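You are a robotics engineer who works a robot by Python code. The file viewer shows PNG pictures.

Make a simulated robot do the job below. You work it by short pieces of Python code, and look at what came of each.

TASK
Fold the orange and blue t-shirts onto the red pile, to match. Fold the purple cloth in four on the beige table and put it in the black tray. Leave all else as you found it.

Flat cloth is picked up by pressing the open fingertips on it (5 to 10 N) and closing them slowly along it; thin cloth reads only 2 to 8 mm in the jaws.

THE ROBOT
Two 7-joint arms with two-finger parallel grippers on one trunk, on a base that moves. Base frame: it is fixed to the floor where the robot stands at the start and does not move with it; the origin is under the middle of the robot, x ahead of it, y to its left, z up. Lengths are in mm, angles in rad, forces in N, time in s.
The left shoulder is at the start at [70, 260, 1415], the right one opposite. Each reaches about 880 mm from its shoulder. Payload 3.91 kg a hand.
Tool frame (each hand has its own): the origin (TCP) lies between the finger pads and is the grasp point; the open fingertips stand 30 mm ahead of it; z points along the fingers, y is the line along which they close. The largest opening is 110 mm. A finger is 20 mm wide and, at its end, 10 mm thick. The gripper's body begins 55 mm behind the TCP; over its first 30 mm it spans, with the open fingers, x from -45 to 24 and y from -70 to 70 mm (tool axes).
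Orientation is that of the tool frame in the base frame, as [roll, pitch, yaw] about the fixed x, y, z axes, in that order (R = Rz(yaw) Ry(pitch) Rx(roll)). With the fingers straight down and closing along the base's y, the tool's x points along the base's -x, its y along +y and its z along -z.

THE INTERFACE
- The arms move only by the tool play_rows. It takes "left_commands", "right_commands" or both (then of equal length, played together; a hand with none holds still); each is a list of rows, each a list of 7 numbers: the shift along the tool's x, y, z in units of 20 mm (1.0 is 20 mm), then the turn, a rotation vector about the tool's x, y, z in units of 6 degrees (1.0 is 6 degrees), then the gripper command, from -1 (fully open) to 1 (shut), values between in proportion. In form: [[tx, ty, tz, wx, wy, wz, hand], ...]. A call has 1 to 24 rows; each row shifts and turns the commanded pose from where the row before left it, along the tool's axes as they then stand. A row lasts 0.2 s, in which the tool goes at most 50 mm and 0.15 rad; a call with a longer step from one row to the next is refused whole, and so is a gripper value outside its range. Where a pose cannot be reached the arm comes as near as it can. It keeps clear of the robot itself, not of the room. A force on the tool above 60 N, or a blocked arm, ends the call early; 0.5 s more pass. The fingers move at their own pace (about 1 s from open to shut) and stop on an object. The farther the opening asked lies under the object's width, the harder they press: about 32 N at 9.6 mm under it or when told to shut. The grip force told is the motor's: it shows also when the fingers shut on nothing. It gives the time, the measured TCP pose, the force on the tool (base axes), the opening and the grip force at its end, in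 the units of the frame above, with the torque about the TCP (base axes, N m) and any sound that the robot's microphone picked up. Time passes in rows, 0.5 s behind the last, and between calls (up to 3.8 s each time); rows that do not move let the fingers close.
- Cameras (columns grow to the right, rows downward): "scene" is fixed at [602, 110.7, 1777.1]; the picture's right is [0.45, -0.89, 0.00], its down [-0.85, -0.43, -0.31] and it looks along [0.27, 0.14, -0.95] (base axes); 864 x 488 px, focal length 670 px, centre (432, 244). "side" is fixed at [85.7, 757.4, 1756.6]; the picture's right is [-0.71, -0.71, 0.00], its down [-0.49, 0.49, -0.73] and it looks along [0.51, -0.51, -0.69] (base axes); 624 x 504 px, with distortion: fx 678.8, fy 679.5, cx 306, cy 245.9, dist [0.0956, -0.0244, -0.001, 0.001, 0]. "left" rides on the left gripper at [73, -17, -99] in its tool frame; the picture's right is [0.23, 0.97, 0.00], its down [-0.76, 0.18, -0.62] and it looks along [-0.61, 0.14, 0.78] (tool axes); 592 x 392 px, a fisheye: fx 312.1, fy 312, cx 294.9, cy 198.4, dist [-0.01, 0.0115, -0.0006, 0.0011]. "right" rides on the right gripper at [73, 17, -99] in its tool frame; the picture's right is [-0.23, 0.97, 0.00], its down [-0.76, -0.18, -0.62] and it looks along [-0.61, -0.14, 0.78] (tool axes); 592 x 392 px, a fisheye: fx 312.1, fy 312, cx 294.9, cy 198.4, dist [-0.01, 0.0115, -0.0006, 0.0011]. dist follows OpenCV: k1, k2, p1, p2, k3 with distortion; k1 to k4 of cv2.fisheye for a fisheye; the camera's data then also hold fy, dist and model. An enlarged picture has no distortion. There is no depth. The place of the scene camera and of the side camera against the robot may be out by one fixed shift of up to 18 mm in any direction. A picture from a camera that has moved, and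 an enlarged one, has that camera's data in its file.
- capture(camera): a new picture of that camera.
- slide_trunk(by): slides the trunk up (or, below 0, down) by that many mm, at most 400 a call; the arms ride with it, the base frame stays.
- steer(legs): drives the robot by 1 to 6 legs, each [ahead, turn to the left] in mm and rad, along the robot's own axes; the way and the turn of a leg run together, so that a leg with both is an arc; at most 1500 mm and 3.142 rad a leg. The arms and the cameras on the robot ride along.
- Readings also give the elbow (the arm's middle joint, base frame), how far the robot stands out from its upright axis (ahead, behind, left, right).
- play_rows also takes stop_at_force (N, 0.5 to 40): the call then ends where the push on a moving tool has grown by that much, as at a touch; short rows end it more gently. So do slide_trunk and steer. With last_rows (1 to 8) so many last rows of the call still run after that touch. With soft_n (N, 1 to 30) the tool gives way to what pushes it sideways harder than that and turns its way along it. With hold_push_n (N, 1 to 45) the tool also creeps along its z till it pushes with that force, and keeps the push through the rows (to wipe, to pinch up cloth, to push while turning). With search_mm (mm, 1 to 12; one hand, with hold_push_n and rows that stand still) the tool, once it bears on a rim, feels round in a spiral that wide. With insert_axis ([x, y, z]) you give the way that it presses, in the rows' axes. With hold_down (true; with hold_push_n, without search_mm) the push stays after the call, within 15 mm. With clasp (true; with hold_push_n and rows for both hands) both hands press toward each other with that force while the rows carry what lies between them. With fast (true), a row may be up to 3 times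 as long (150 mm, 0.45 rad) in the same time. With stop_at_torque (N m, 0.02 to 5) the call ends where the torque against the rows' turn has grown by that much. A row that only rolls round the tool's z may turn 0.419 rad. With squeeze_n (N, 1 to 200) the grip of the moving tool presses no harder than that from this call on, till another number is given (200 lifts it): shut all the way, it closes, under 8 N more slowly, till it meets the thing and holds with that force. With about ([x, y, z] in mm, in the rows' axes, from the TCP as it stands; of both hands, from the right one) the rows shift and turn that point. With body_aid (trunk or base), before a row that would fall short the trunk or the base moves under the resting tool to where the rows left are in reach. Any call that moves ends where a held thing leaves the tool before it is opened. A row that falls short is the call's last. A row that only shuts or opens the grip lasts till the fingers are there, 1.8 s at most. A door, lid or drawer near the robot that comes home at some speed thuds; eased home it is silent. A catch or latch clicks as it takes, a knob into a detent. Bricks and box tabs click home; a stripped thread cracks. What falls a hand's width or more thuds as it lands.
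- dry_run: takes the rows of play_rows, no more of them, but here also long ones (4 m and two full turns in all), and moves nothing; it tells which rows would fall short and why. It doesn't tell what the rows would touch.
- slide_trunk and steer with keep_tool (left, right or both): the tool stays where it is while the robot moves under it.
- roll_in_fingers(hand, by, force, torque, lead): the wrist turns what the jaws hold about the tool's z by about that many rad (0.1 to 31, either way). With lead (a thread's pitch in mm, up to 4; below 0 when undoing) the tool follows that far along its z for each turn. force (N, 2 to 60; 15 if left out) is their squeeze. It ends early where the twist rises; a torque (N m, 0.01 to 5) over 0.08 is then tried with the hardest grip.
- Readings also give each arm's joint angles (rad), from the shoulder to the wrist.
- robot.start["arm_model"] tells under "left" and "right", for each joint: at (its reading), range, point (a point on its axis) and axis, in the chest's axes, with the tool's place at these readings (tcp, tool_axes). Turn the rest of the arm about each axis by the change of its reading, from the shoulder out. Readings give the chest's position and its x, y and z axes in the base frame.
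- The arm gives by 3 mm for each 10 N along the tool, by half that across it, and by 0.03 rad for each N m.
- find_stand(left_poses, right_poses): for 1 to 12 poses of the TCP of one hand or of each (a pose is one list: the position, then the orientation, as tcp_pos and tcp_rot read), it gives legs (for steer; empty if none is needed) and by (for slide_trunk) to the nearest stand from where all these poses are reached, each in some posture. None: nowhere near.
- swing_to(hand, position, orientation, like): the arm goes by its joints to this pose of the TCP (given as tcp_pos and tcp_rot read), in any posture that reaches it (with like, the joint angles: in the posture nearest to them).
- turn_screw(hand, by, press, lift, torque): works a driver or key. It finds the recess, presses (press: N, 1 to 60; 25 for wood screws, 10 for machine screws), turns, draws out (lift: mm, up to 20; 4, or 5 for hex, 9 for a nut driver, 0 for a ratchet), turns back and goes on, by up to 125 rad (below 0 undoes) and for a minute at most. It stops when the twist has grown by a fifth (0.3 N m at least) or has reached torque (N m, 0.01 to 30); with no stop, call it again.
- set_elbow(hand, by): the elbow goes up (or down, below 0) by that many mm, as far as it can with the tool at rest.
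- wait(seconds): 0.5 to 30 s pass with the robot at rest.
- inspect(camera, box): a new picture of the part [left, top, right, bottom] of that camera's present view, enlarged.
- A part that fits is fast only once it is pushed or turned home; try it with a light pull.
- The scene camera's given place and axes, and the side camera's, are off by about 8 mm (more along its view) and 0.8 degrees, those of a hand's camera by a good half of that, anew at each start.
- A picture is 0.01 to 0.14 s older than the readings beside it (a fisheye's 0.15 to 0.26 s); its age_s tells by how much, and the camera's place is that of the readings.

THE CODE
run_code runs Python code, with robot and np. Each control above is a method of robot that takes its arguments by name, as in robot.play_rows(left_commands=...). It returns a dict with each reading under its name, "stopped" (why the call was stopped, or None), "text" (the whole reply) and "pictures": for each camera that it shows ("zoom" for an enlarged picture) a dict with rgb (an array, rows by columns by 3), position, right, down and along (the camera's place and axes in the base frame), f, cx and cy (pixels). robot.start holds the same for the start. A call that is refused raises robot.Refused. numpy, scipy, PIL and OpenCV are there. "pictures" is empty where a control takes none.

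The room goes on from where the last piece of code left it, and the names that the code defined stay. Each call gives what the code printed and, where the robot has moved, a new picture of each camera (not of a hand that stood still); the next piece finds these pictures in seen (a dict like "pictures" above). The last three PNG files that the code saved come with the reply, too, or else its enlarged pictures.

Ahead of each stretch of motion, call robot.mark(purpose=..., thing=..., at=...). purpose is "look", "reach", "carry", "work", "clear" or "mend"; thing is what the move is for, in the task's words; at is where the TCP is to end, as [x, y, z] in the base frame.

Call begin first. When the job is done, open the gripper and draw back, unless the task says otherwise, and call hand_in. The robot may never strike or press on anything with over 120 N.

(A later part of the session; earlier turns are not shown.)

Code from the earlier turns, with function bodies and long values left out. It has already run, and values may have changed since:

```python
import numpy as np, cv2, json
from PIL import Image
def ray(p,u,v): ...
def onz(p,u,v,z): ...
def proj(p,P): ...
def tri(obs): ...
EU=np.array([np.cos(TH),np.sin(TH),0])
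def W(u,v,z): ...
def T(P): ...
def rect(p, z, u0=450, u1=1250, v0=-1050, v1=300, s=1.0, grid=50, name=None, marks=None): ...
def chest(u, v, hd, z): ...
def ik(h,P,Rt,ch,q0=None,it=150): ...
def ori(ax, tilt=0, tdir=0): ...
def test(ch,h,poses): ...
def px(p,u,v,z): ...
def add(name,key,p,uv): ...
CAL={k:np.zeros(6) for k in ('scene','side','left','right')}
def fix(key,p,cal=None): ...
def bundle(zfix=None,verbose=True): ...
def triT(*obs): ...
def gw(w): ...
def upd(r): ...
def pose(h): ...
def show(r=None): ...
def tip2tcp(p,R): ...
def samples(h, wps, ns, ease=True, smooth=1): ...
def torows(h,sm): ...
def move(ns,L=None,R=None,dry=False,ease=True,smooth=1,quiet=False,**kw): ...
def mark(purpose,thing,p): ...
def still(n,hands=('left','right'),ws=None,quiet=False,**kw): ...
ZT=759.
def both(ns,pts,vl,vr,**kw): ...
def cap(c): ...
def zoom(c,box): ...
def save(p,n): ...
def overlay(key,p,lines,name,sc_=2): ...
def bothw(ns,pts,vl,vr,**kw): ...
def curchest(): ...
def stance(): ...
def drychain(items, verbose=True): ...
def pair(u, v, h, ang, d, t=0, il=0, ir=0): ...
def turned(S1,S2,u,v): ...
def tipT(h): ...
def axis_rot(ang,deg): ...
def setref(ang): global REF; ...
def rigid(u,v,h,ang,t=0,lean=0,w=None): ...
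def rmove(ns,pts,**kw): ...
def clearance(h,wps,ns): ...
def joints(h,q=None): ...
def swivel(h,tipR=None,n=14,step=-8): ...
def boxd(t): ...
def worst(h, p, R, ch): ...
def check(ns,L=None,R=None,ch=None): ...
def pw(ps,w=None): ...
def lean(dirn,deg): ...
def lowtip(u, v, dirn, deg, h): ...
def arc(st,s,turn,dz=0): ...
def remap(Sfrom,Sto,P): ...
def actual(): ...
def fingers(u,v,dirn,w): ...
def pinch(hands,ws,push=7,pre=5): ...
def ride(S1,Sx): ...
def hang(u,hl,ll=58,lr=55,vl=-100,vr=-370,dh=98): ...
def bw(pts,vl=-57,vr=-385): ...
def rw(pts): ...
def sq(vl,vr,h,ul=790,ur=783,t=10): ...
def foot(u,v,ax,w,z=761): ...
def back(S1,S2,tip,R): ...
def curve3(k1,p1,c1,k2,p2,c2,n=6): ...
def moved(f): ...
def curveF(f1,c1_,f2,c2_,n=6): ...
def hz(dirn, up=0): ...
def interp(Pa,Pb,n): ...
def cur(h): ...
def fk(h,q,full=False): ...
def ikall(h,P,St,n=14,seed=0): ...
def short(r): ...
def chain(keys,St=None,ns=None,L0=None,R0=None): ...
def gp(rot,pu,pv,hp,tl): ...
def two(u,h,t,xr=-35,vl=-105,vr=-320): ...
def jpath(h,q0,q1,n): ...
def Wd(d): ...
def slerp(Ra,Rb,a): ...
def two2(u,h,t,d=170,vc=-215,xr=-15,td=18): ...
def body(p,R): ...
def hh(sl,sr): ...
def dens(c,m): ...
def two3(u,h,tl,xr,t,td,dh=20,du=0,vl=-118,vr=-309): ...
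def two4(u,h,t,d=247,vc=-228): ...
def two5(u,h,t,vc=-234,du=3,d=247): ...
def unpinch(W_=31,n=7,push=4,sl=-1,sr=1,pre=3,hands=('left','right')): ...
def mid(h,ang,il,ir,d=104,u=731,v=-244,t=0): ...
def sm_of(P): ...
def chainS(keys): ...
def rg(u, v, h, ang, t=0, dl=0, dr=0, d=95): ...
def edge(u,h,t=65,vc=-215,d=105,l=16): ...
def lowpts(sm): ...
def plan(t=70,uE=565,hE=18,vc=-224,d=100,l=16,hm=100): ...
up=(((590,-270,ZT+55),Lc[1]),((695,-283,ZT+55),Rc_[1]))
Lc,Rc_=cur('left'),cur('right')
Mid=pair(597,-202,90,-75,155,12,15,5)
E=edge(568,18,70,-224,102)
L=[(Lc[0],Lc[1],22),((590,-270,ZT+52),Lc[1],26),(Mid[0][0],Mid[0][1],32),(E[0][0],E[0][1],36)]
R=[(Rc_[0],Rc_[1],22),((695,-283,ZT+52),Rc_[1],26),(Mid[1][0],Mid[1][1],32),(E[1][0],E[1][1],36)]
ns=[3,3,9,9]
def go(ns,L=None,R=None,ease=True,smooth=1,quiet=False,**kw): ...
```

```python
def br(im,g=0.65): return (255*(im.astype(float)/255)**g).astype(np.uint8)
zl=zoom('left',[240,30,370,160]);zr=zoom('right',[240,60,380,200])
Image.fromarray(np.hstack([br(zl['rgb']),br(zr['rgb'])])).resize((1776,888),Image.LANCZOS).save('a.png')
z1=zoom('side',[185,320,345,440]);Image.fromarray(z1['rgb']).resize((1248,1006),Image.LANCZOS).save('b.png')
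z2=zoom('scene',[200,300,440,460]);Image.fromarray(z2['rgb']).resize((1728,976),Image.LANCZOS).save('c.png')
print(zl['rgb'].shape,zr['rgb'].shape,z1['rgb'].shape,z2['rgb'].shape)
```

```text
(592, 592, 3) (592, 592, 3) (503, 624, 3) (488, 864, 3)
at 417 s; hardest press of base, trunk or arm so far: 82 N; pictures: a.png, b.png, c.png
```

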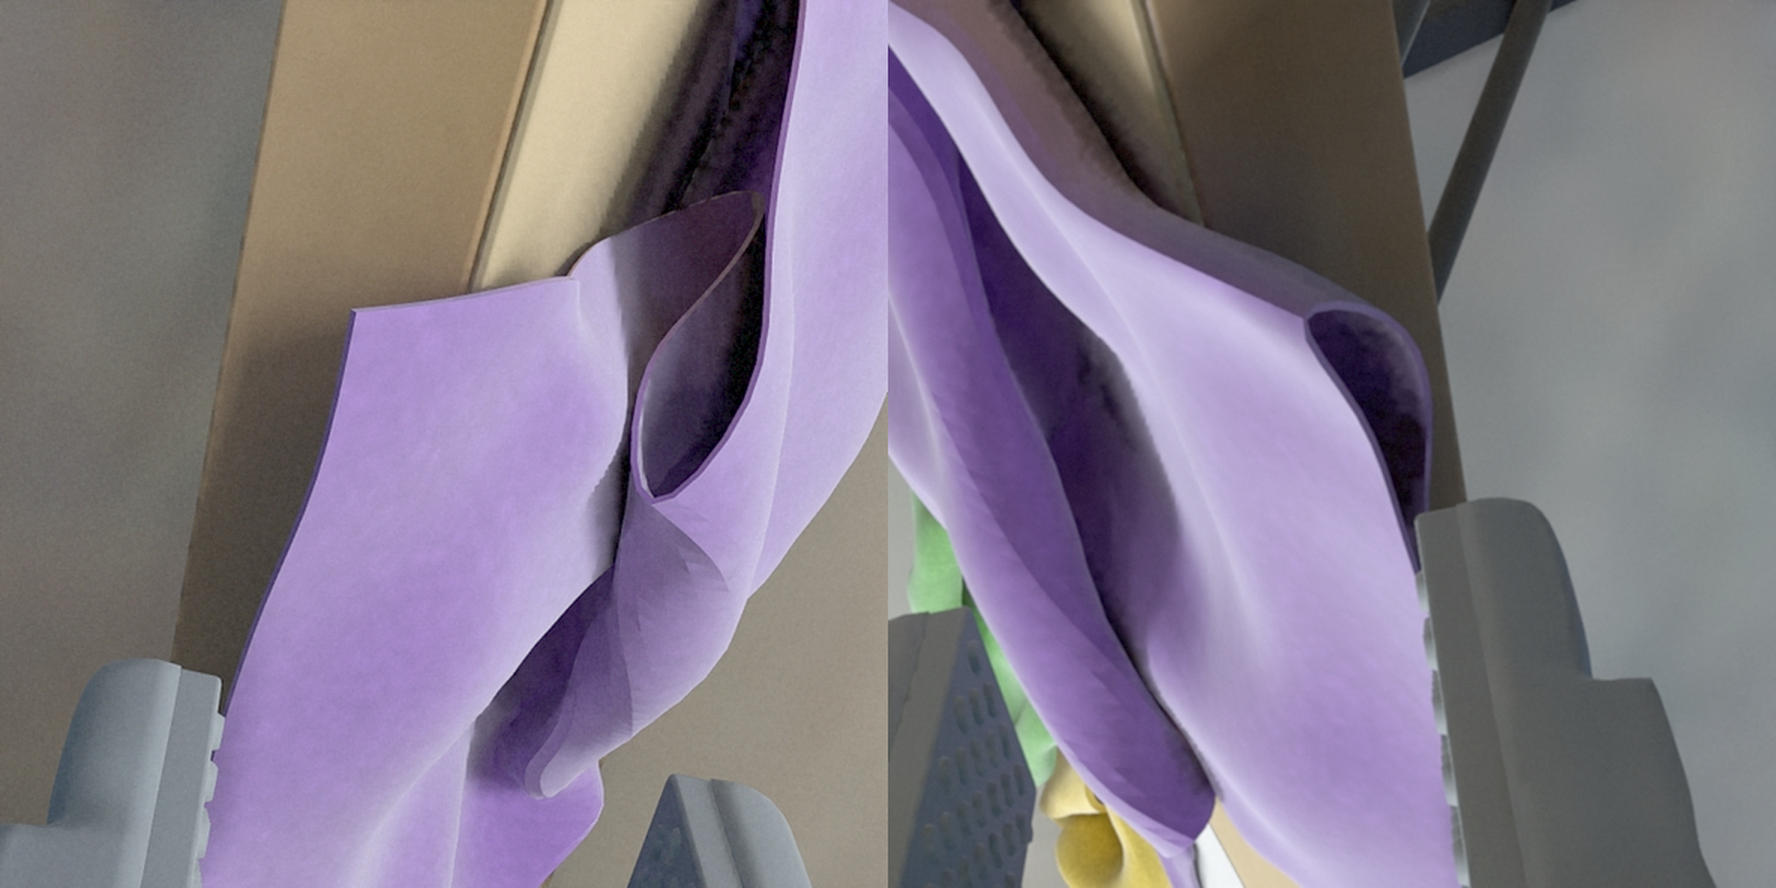

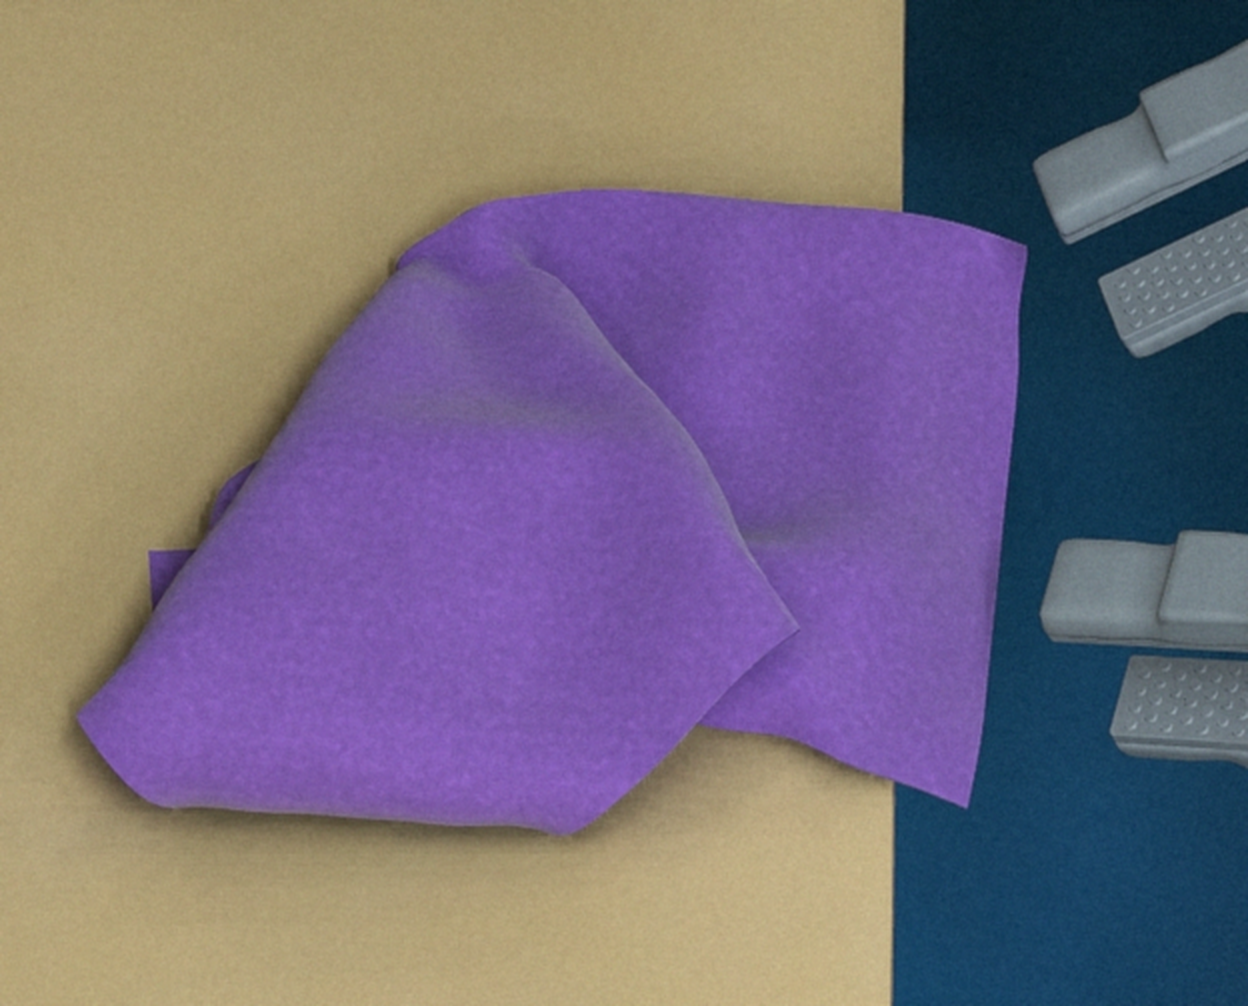

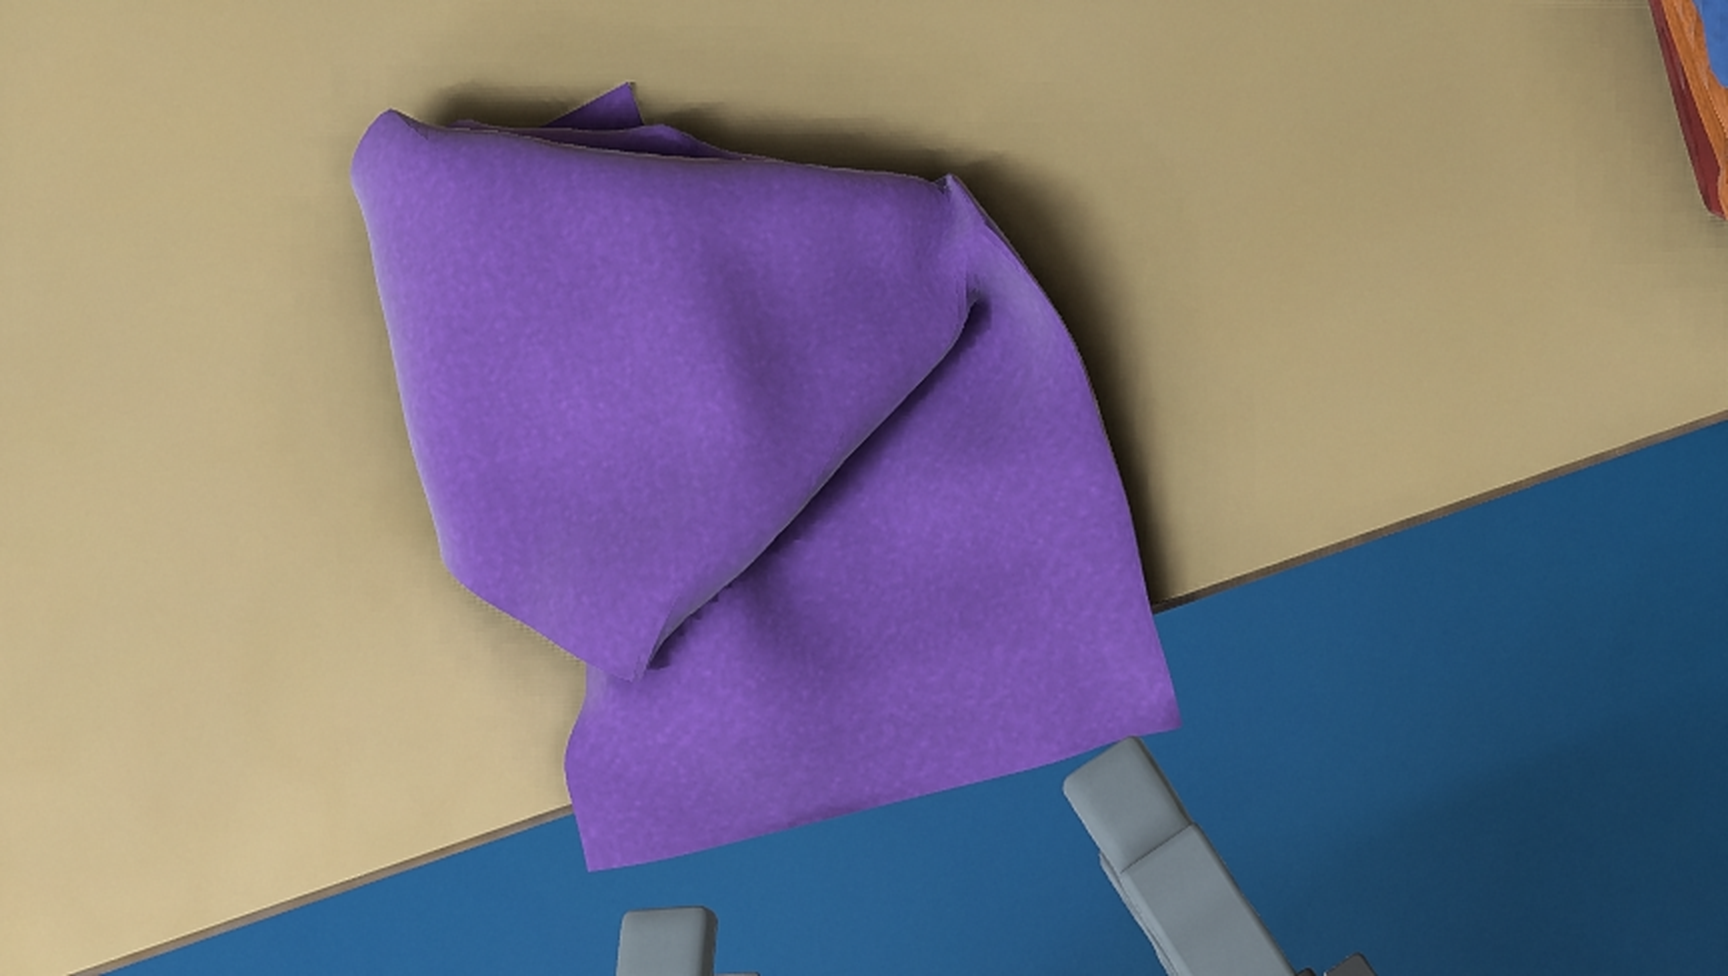

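```python
k=592/888
print('K',triT(('left',zl,353*k,311*k),('side',z1,968/2,806/2),('scene',z2,588/2,871/2)))
print('M',triT(('right',zr,(1370-888)*k,307*k),('side',z1,1027/2,246/2),('scene',z2,1181/2,726/2)))
ZL=fix('left',zl);ZR=fix('right',zr)
print(T(ZL['position']),T(ZR['position']))
print('edge L',[T(onz(ZL,x*k,y*k,759)).round() for x,y in((550,0),(478,288))])
print('edge R',[T(onz(ZR,(x-888)*k,y*k,759)).round() for x,y in((1140,0),(1203,220))])
# table edge as a line seen from both hand cameras + scene
def plane(p,a,b):
    o,d1=ray(p,*a);_,d2=ray(p,*b);n=np.cross(d1,d2);return o,n/np.linalg.norm(n)
pl_=[plane(ZL,(550*k,0),(478*k,288*k)),plane(ZR,((1140-888)*k,0),((1203-888)*k,220*k)),plane(fix('side',z1),(905/2,0),(892/2,1000/2)),plane(fix('scene',z2),(1170/2,606/2),(1727/2,418/2))]
for o,n in pl_:
    # u at z=759,757 for v=-220
    print([round(float(-(n@(W(0,-220,z)-o))/(n@Wd(1,0,0) if False else n@EU)),1) for z in(759,757,755)])
for x,y in((1308,322),(1340,305),(1400,325),(1425,370),(1428,450)):
    print((x,y),[T(onz(ZR,(x-888)*k,y*k,z)).round().tolist() for z in(745,750,755,760)])
```

```text
K (array([ 597., -149.,  754.]), [2.3, 3.3, 2.5])
M (array([ 581., -294.,  756.]), [4.7, 1.8, 3.4])
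[465.02453064 -67.34204443 796.13543535] [ 464.37760133 -381.62726349  796.43454237]
edge L [array([ 623., -133.,  759.]), array([ 627., -160.,  759.])]
edge R [array([ 612., -303.,  759.]), array([ 610., -282.,  759.])]
[635.0, 643.1, 651.1]
[606.5, 614.7, 622.8]
[612.6, 612.6, 612.6]
[610.9, 611.1, 611.3]
(1308, 322) [[630.0, -250.0, 745.0], [614.0, -263.0, 750.0], [598.0, -276.0, 755.0], [582.0, -289.0, 760.0]]
(1340, 305) [[617.0, -260.0, 745.0], [603.0, -272.0, 750.0], [588.0, -284.0, 755.0], [573.0, -296.0, 760.0]]
(1400, 325) [[601.0, -268.0, 745.0], [588.0, -279.0, 750.0], [574.0, -290.0, 755.0], [561.0, -301.0, 760.0]]
(1425, 370) [[596.0, -266.0, 745.0], [583.0, -277.0, 750.0], [571.0, -288.0, 755.0], [558.0, -300.0, 760.0]]
(1428, 450) [[599.0, -253.0, 745.0], [586.0, -266.0, 750.0], [573.0, -278.0, 755.0], [560.0, -291.0, 760.0]]
at 417 s; hardest press of base, trunk or arm so far: 82 N; pictures: none, as the robot has not moved
```

```python
def fpts(h,w):
    p,R=pose(h);return np.array([p+R@np.array([x,s*(w/2+t),30]) for s in(-1,1) for t in(0,10) for x in(-10,10)])
def ovl(key,pic,w,extra=[]):
    P=fix(key,pic);im=cv2.resize(br(pic['rgb']),None,fx=1.5,fy=1.5,interpolation=cv2.INTER_CUBIC)
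    for q in proj(P,fpts(key,w)): cv2.circle(im,(int(q[0]*1.5),int(q[1]*1.5)),3,(255,0,0),-1)
    for z,c in((759,(0,255,0)),(729,(0,255,255))):
        for q in proj(P,np.array([W(611,v,z) for v in np.arange(-400,-60,5)])): cv2.circle(im,(int(q[0]*1.5),int(q[1]*1.5)),2,c,-1)
    for e in extra:
        q=proj(P,W(*e)[None])[0];cv2.circle(im,(int(q[0]*1.5),int(q[1]*1.5)),4,(255,255,0),-1)
    return im
zl2=zoom('left',[220,20,400,200]);zr2=zoom('right',[210,30,390,210])
Image.fromarray(np.hstack([ovl('left',zl2,36.3,[(597,-149,754)]),ovl('right',zr2,35.9,[(581,-294,756)])])).save('a.png')
print(CAL)
```

```text
{'scene': array([ 1.11723361e-01, -2.11198348e+00, -7.12376913e+00,  1.90756352e-03,
        1.65845048e-02,  1.64071204e-03]), 'side': array([ 2.86747371e-01, -5.17825364e-01, -9.78218968e-01, -1.13815865e-02,
       -6.45313745e-03, -4.97934135e-04]), 'left': array([-6.70879643e-01,  4.94512534e-01, -2.28797906e-01, -5.53019906e-04,
        1.05721943e-03,  1.70052379e-03]), 'right': array([ 4.31645558e-01, -8.21192250e-01,  1.91585632e-01,  1.23514745e-03,
        7.54094295e-04, -1.06390410e-03])}
at 417 s; hardest press of base, trunk or arm so far: 82 N; pictures: a.png
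```

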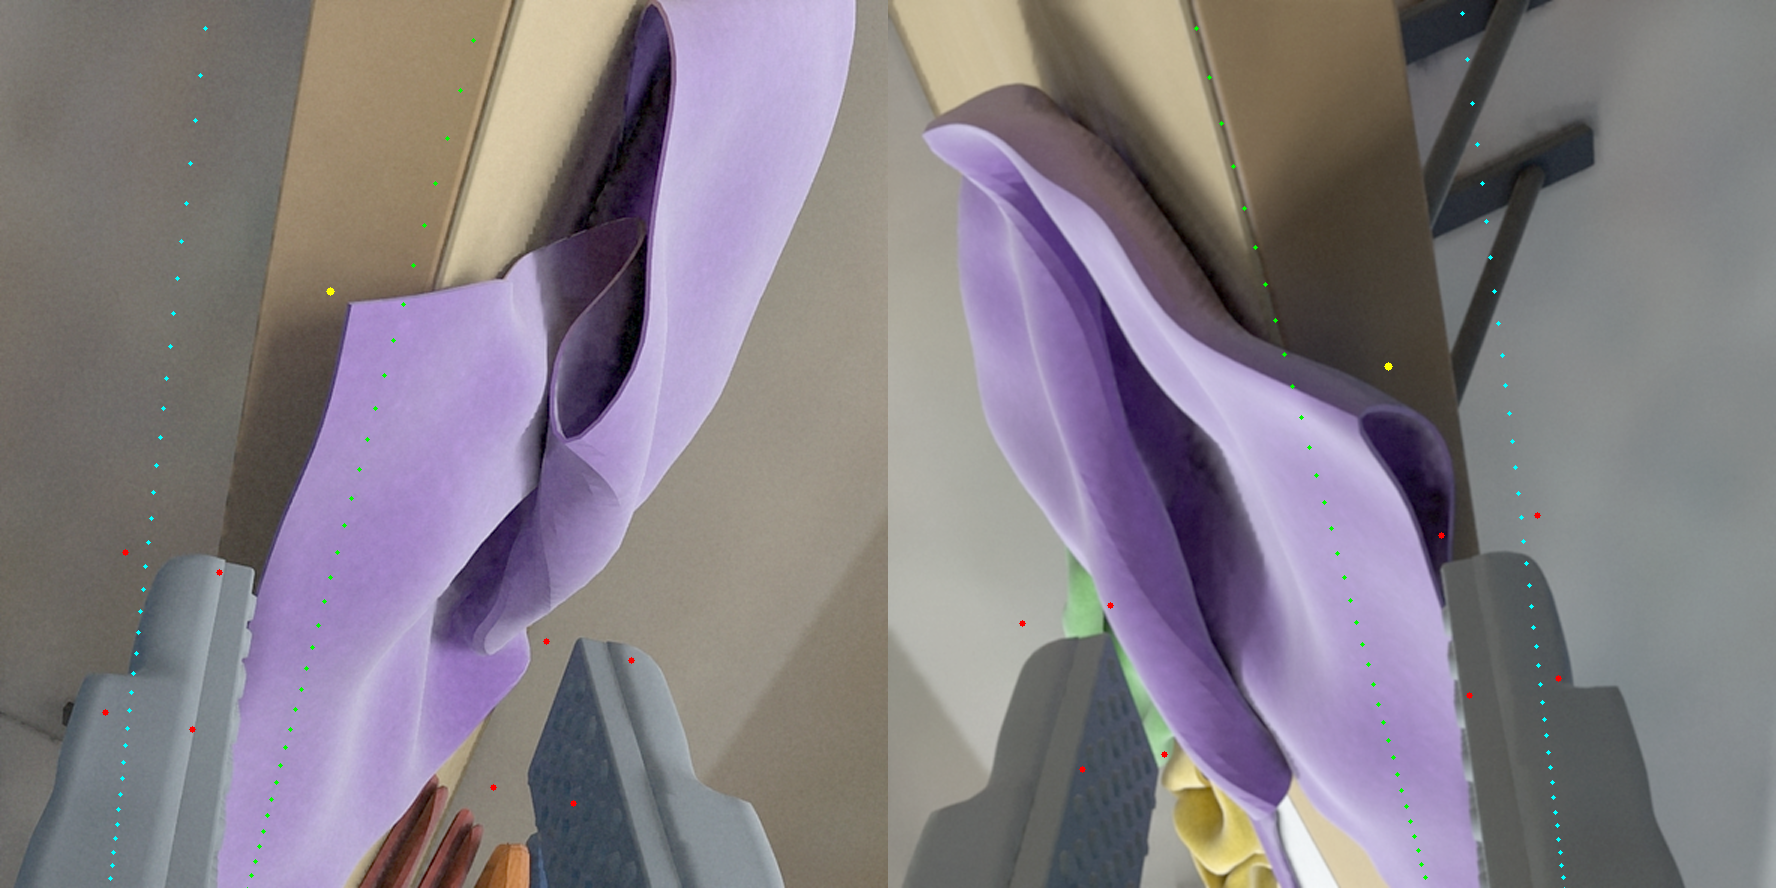

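```python
A=pair(573,-225,2,-94,100,70,16,16);B=pair(603.5,-227.5,-2,-96,100,70,16,16);C=pair(604,-227.5,4,-96,100,70,16,16)
print(C[0][0],C[1][0])
L=[(A[0][0],A[0][1],46),(B[0][0],B[0][1],46),(C[0][0],C[0][1],16),(C[0][0],C[0][1],0)]
R=[(A[1][0],A[1][1],46),(B[1][0],B[1][1],46),(C[1][0],C[1][1],16),(C[1][0],C[1][1],0)]
print(gw(0))
mark('reach','purple cloth',C[0][0])
r=go([4,6,4,4],L,R)
zl=zoom('left',[220,60,360,200]);zr=zoom('right',[230,60,370,200])
Image.fromarray(np.hstack([br(zl['rgb']),br(zr['rgb'])])).resize((1776,888),Image.LANCZOS).save('a.png')
```

```text
(np.float64(609.2264231633827), np.float64(-177.77390523158633), 763.0) (np.float64(598.7735768366173), np.float64(-277.22609476841365), 763.0)
1.0
t 422.6 stopped None
  left tcp [ 581.6 -166.2  773.3] tip [ 607.8 -177.2  763.6] z [ 0.87 -0.37 -0.32] x [ 0.36  0.93 -0.1 ] F [-4.7  1.4  2.7] w 2.3 gf 32.1 q [0.38, 0.01, -2.17, 0.62, 1.04, -0.44, -0.17] elb [ 345.   48. 1065.]
  right tcp [ 571.5 -282.7  774.1] tip [ 599.4 -277.3  764.4] z [ 0.93  0.18 -0.32] x [ 0.16 -0.98 -0.09] F [-0.6 -0.5  4.1] w 2.5 gf 21.7 q [0.31, 0.1, -2.01, 0.72, 1.16, -0.48, -0.29] elb [ 323. -460. 1058.]
   ["left joints allow a turn about the tool's z of: [2.967, -4.712]", "right joints allow a turn about the tool's z of: [4.538, -2.967]", 'hardest press of base, trunk or arm so far: 82 N', 'stops so far: 2']
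at 423 s; hardest press of base, trunk or arm so far: 82 N; pictures: scene, right, left, side, a.png
```

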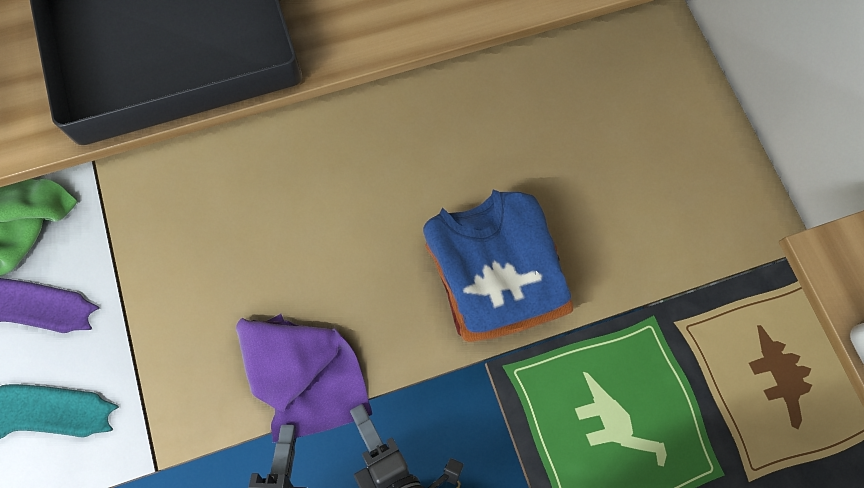

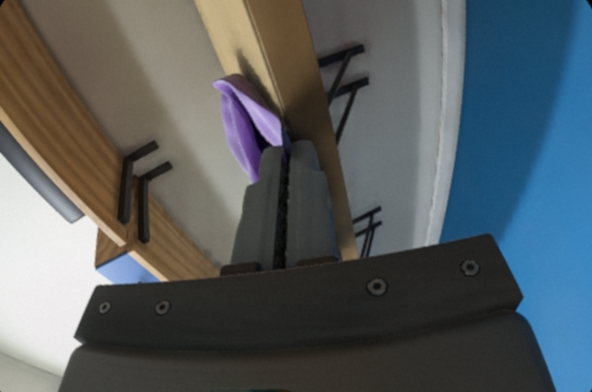

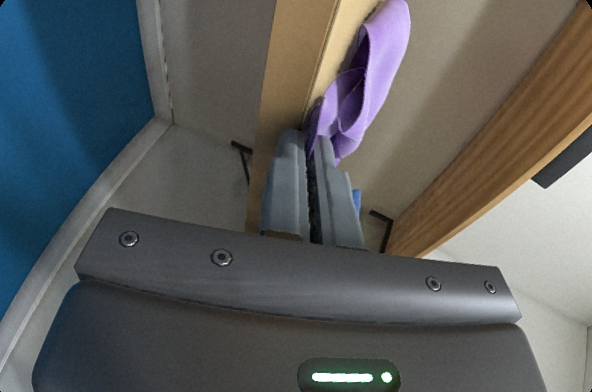

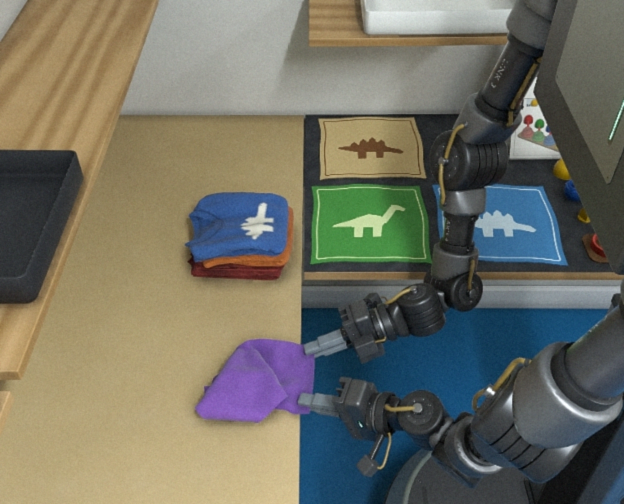

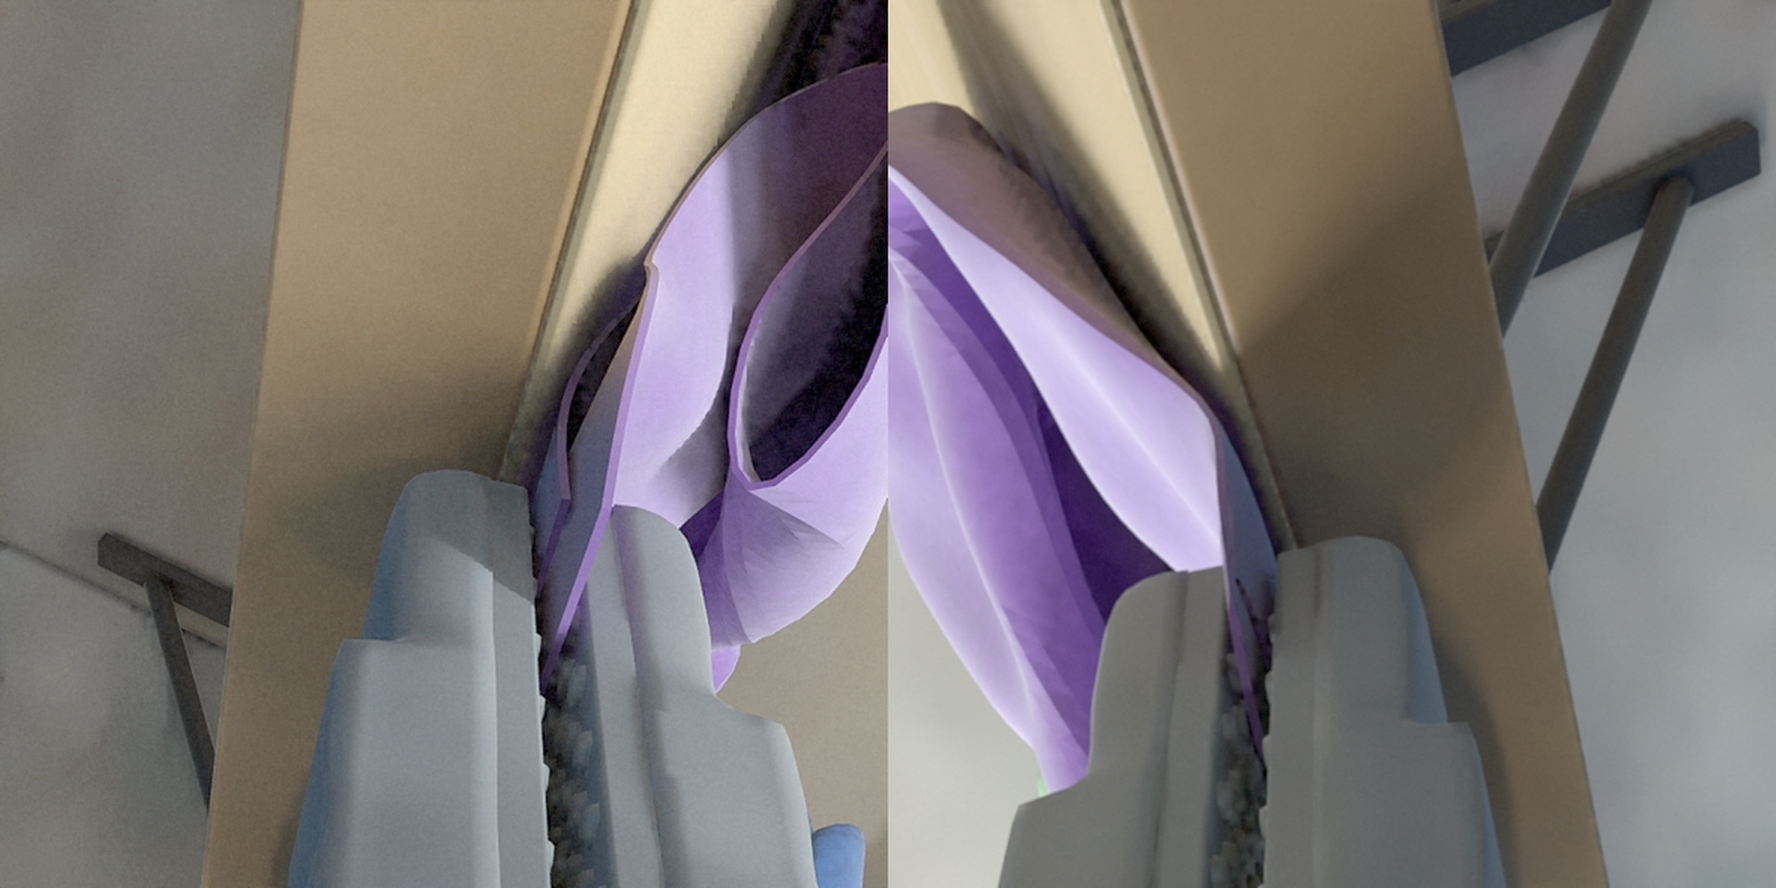

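```python
CAL['left']=CAL['left']+np.array([-1.6,0.3,0,0,-0.011,0]);CAL['right']=CAL['right']+np.array([0,-1.2,0,0.009,0,0])
zl=zoom('left',[280,80,360,170]);zr=zoom('right',[250,100,330,180])
def ov2(key,pic,w):
    P=fix(key,pic);im=cv2.resize(br(pic['rgb'],0.55),None,fx=1.5,fy=1.5,interpolation=cv2.INTER_CUBIC);p,R=pose(key)
    for d in range(0,30,5):
        for y,c in((0,(255,0,0)),):
            q=proj(P,(p+R@np.array([10,y,30-d]))[None])[0];cv2.circle(im,(int(q[0]*1.5),int(q[1]*1.5)),3,c,-1)
    for q in proj(P,np.array([W(611,v,759) for v in np.arange(-400,-60,5)])): cv2.circle(im,(int(q[0]*1.5),int(q[1]*1.5)),2,(0,255,0),-1)
    return im
Image.fromarray(np.hstack([ov2('left',zl,2.3),ov2('right',zr,2.5)])).save('a.png')
z1=zoom('side',[270,330,350,425]);Image.fromarray(z1['rgb']).resize((1248,1006),Image.LANCZOS).save('b.png')
z2=zoom('scene',[250,380,390,460]);Image.fromarray(z2['rgb']).resize((1728,976),Image.LANCZOS).save('c.png')
```

```text
at 423 s; hardest press of base, trunk or arm so far: 82 N; pictures: a.png, b.png, c.png
```

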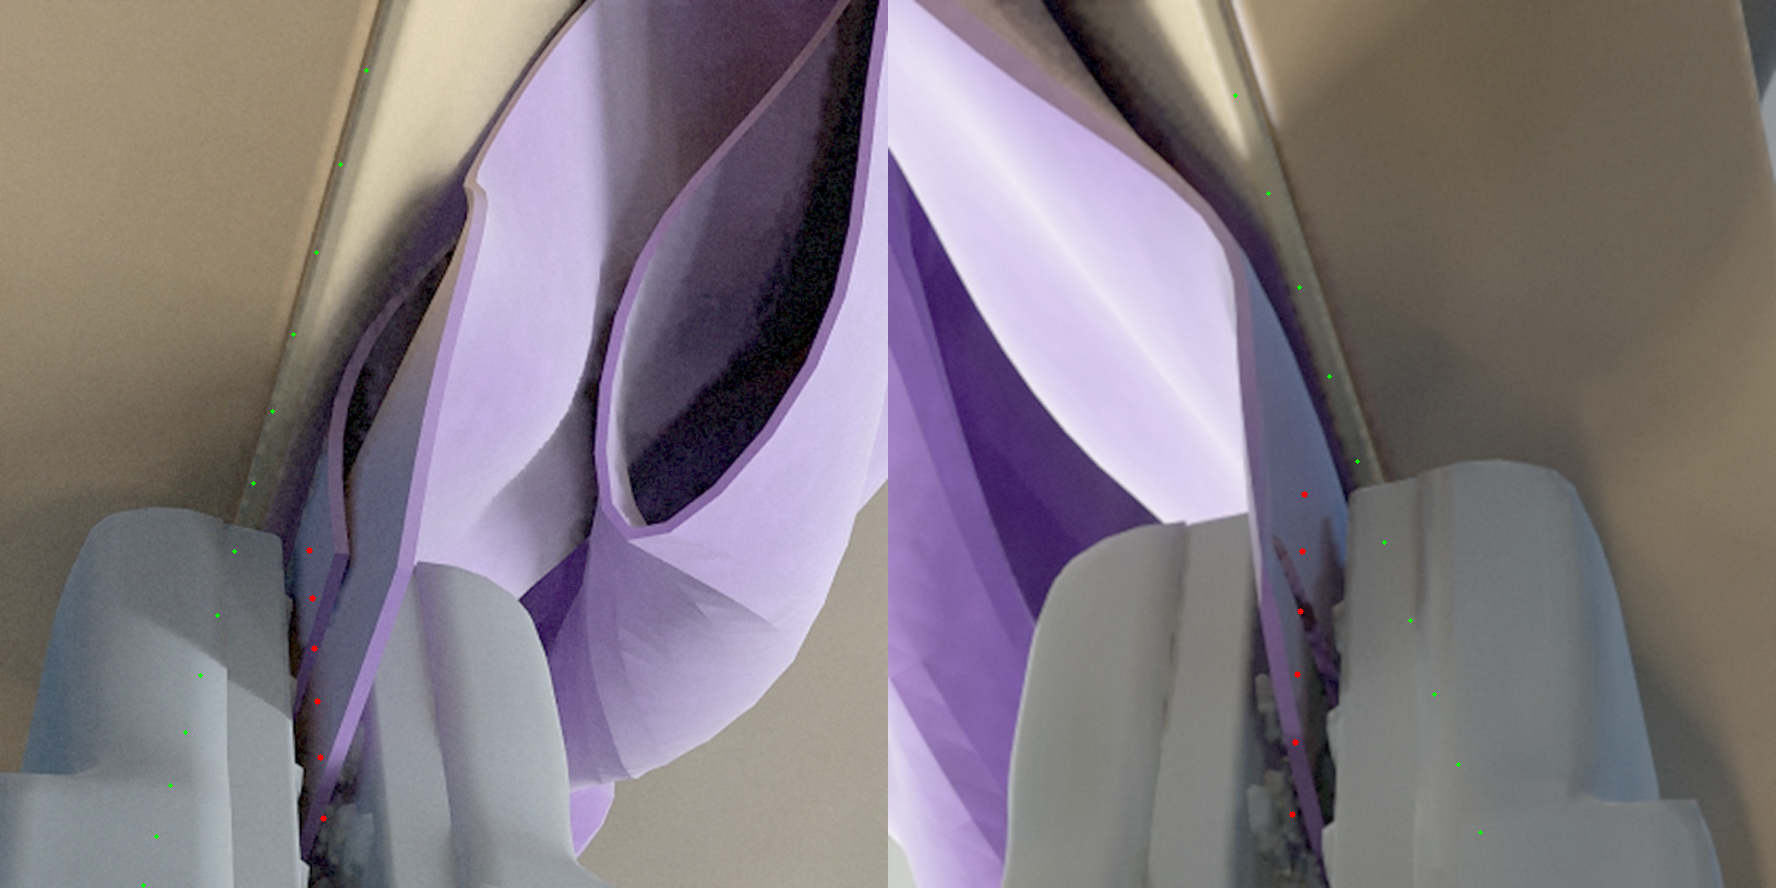

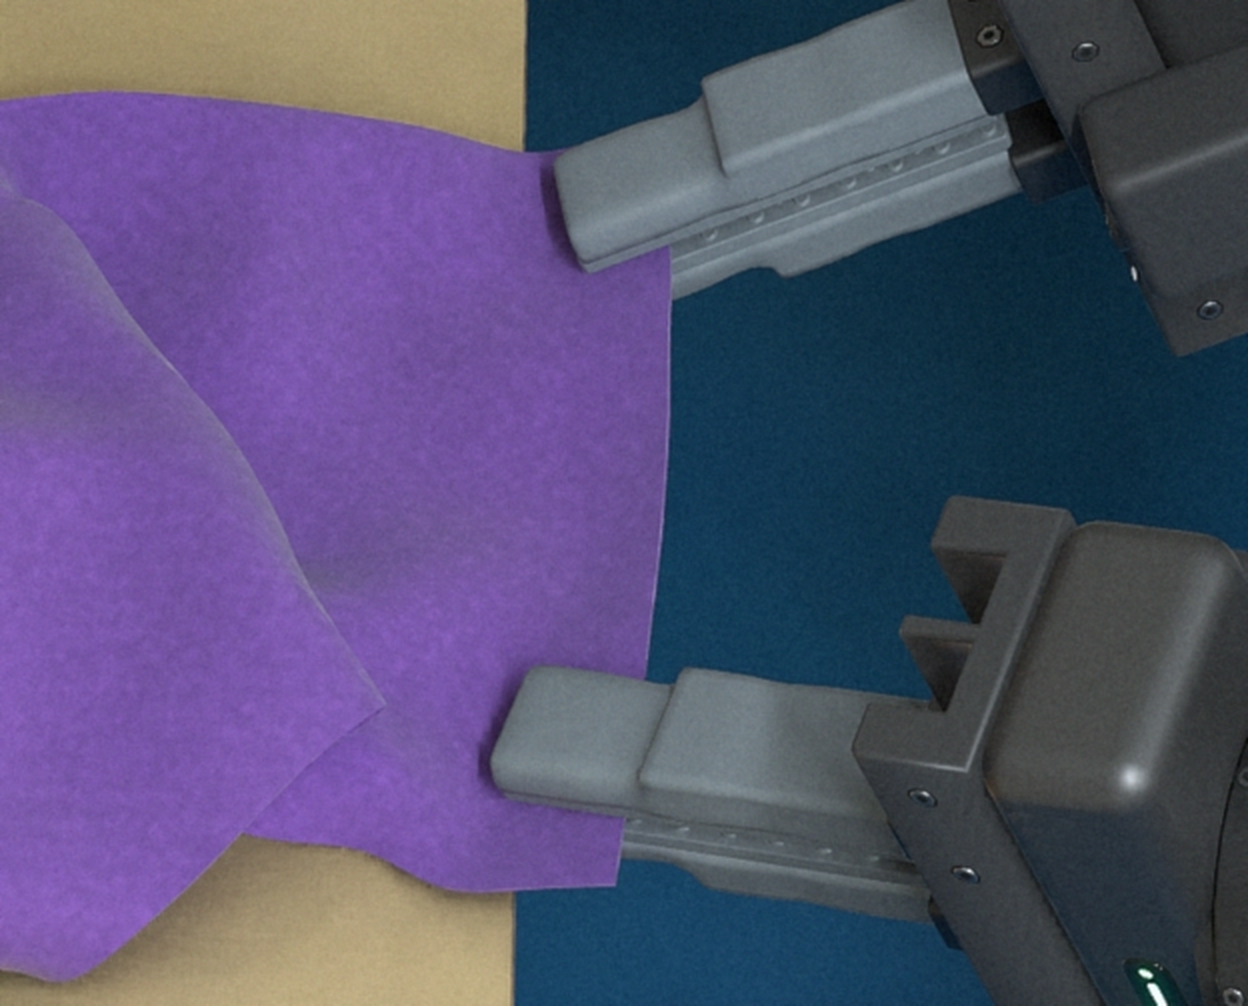

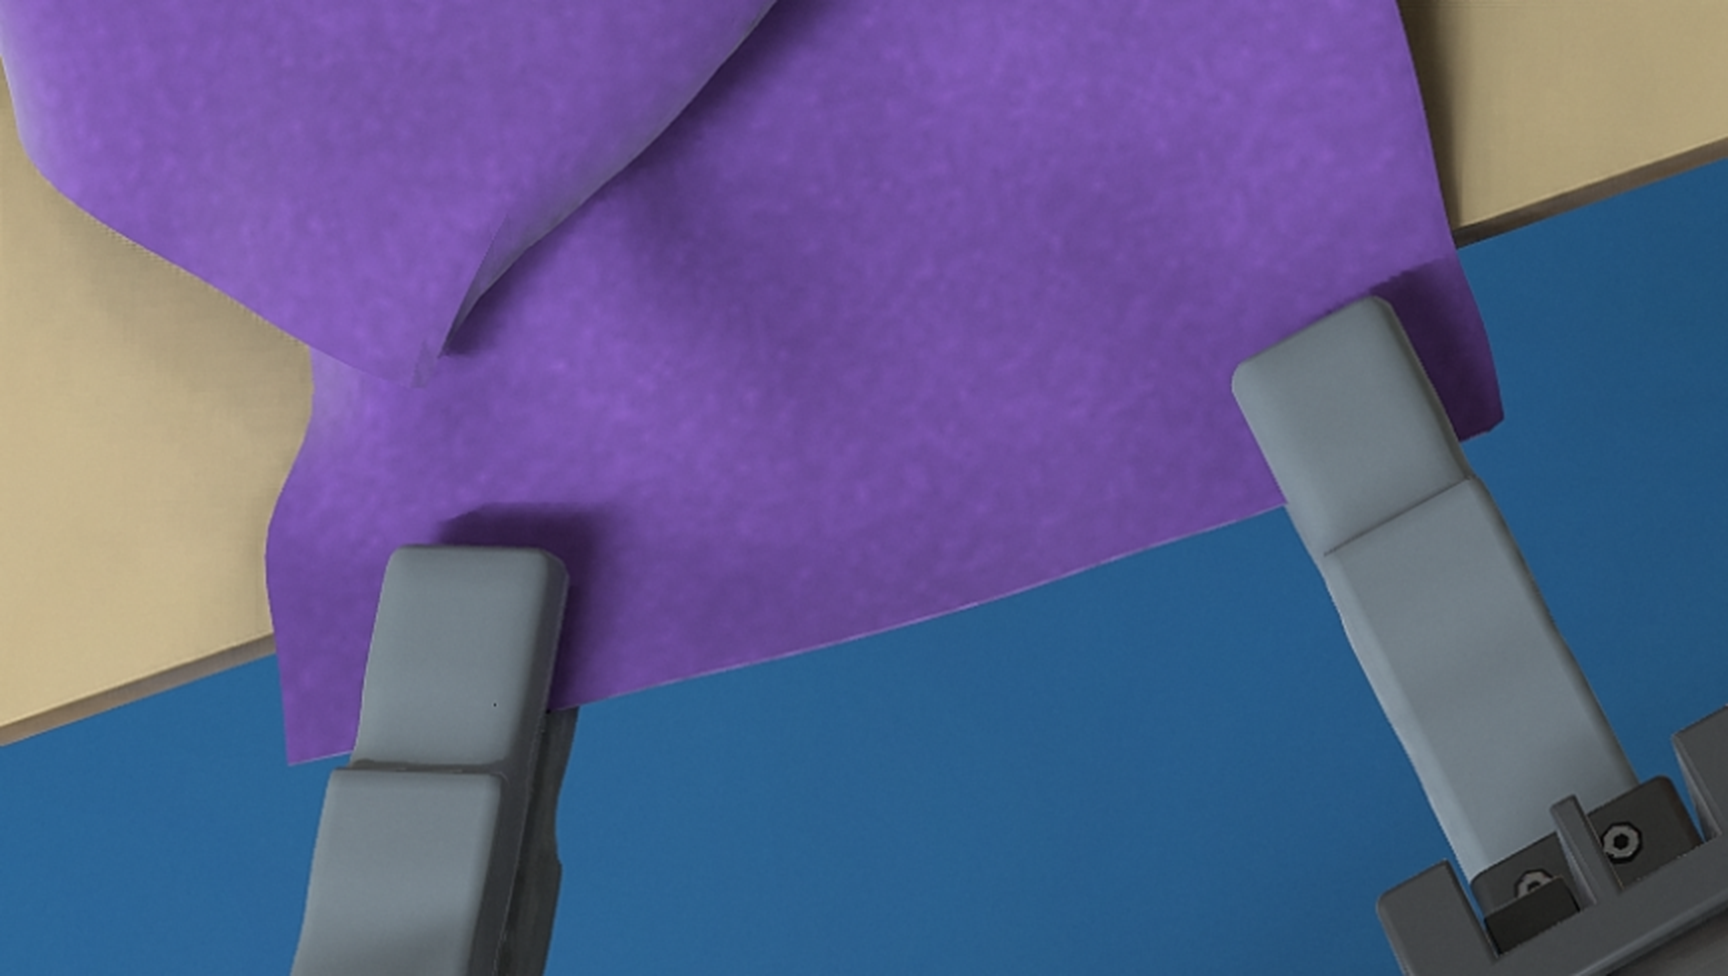

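```python
def ed(u,h,t,ang=-90,vc=-227,d=100,l=16): return pair(u,vc,h,ang,d,t,l,l)
chain([ed(595,40,66,-95),ed(590,170,55,-92),ed(578,305,45),ed(585,222,45),ed(755,130,40),ed(700,108,45),ed(612,18,60)],ns=[2,3,4,2,6,3,4])
chain([ed(595,40,66,-95),ed(590,170,55,-92),ed(578,305,35),ed(585,222,35),ed(755,130,30),ed(700,108,40),ed(612,18,60)],ns=[2,3,4,2,6,3,4])
```

```text
left hand would fall short: row 9 (row 9: the arm would meet the robot's body; short by 28.0 mm and 0.035 rad; another posture of the arm reaches the  | right hand would fall short: row 9 (row 9: joint 5 at its end (1 is at the shoulder); short by 20.0 mm and 0.017 rad; another posture of the arm reach
     [299, 207, 198, -15] [76, 207, 198, -14]
left hand would fall short: row 14 (row 14: the arm would meet the robot's body; short by 32.0 mm and 0.017 rad; another posture of the arm reaches th | right hand would fall short: row 11 (row 11: the arm would meet the robot's body; short by 6.0 mm and 0.0 rad; another posture of the arm reaches the 
     [299, 168, 184, -15] [78, 168, 184, -14]
at 423 s; hardest press of base, trunk or arm so far: 82 N; pictures: scene, side
```

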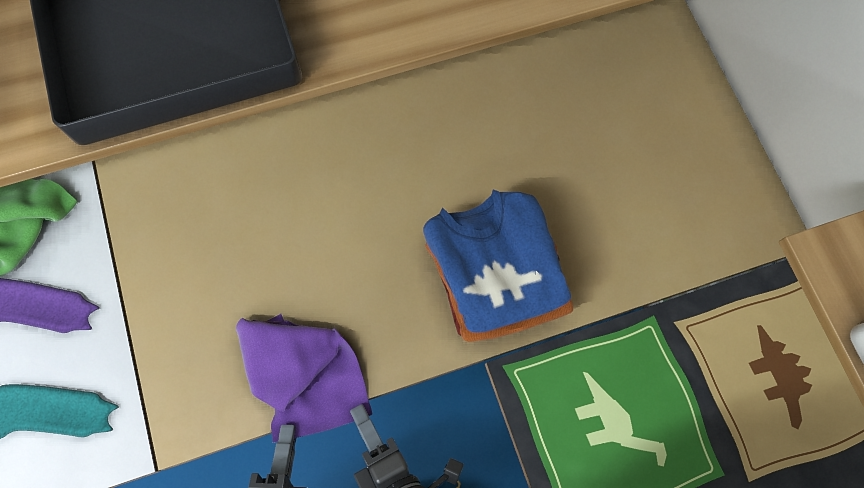

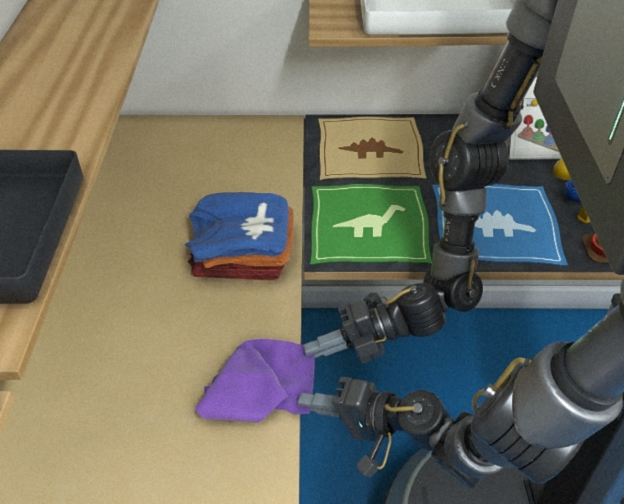

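```python
for t,hh_,uu in((45,265,580),(55,265,580),(65,265,580),(65,290,590),(55,290,600),(30,290,600)):
    print(t,hh_,uu);chain([ed(595,40,68,-95),ed(uu,hh_,t),ed(590,222,t),ed(755,130,min(t,50)),ed(612,18,60)],ns=[1,9,2,7,5])
```

```text
45 265 580
every row is in reach
     [299, 226, 206, -5] [76, 226, 206, -5]
55 265 580
every row is in reach
     [299, 244, 214, -5] [73, 244, 214, -5]
65 265 580
every row is in reach
     [300, 244, 214, -5] [72, 244, 214, -5]
65 290 590
every row is in reach
     [300, 244, 214, -5] [72, 244, 214, -5]
55 290 600
every row is in reach
     [299, 244, 214, -5] [74, 244, 214, -5]
30 290 600
every row is in reach
     [299, 168, 184, -5] [83, 168, 184, -5]
at 423 s; hardest press of base, trunk or arm so far: 82 N; pictures: scene, side
```

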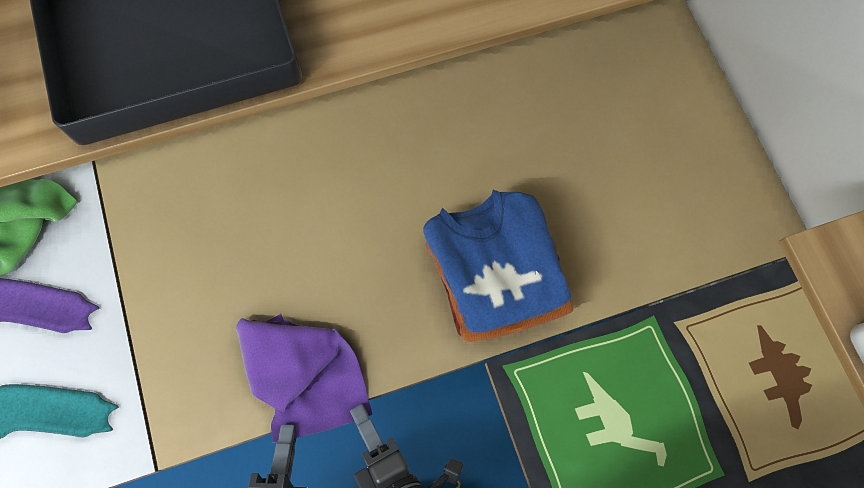

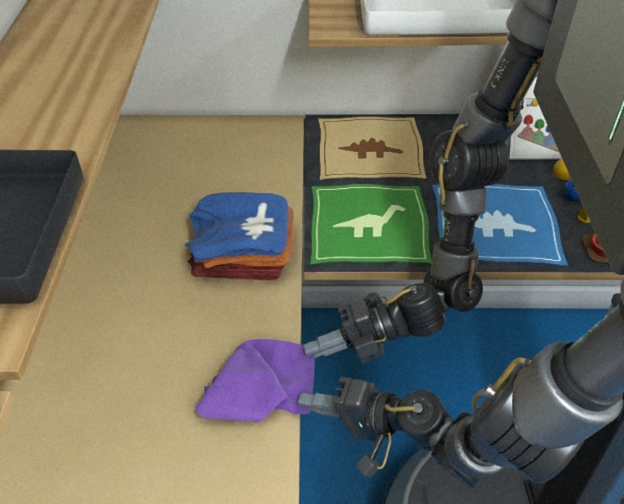

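```python
L,R=pw([ed(597,35,68,-95),ed(580,275,50)]);ns=[4,16]
check(ns,L,R)
mark('work','purple cloth',L[-1][0])
r=go(ns,L,R)
```

```text
left worst-case elbow 299 (row 20 ) j5 391 (row 18 ) hand 368 (row 18 ) body over table -31
right worst-case elbow 75 (row 17 ) j5 309 (row 16 ) hand 364 (row 20 ) body over table -30
t 427.0 stopped None
  left tcp [ 560.  -169.1 1052.1] tip [ 582.1 -177.4 1033.5] z [ 0.73 -0.28 -0.62] x [ 0.22  0.96 -0.17] F [-0.5  0.2 -0.1] w 2.1 gf 32.1 q [0.1, 0.03, -1.15, 2.17, 1.45, -1.06, -2.15] elb [ 274.   52. 1047.]
  right tcp [ 559.1 -286.2 1051.2] tip [ 581.1 -277.8 1032.6] z [ 0.73  0.28 -0.62] x [ 0.21 -0.96 -0.18] F [-0.8 -0.5  0.5] w 2.1 gf 21.1 q [0.18, 0.33, -1.23, 2.31, 1.34, -1.14, -1.83] elb [ 296. -544. 1063.]
   ["left joints allow a turn about the tool's z of: [0.873, -4.014]", "right joints allow a turn about the tool's z of: [4.887, -1.222]", 'hardest press of base, trunk or arm so far: 82 N', 'stops so far: 2']
at 427 s; hardest press of base, trunk or arm so far: 82 N; pictures: scene, right, left, side
```

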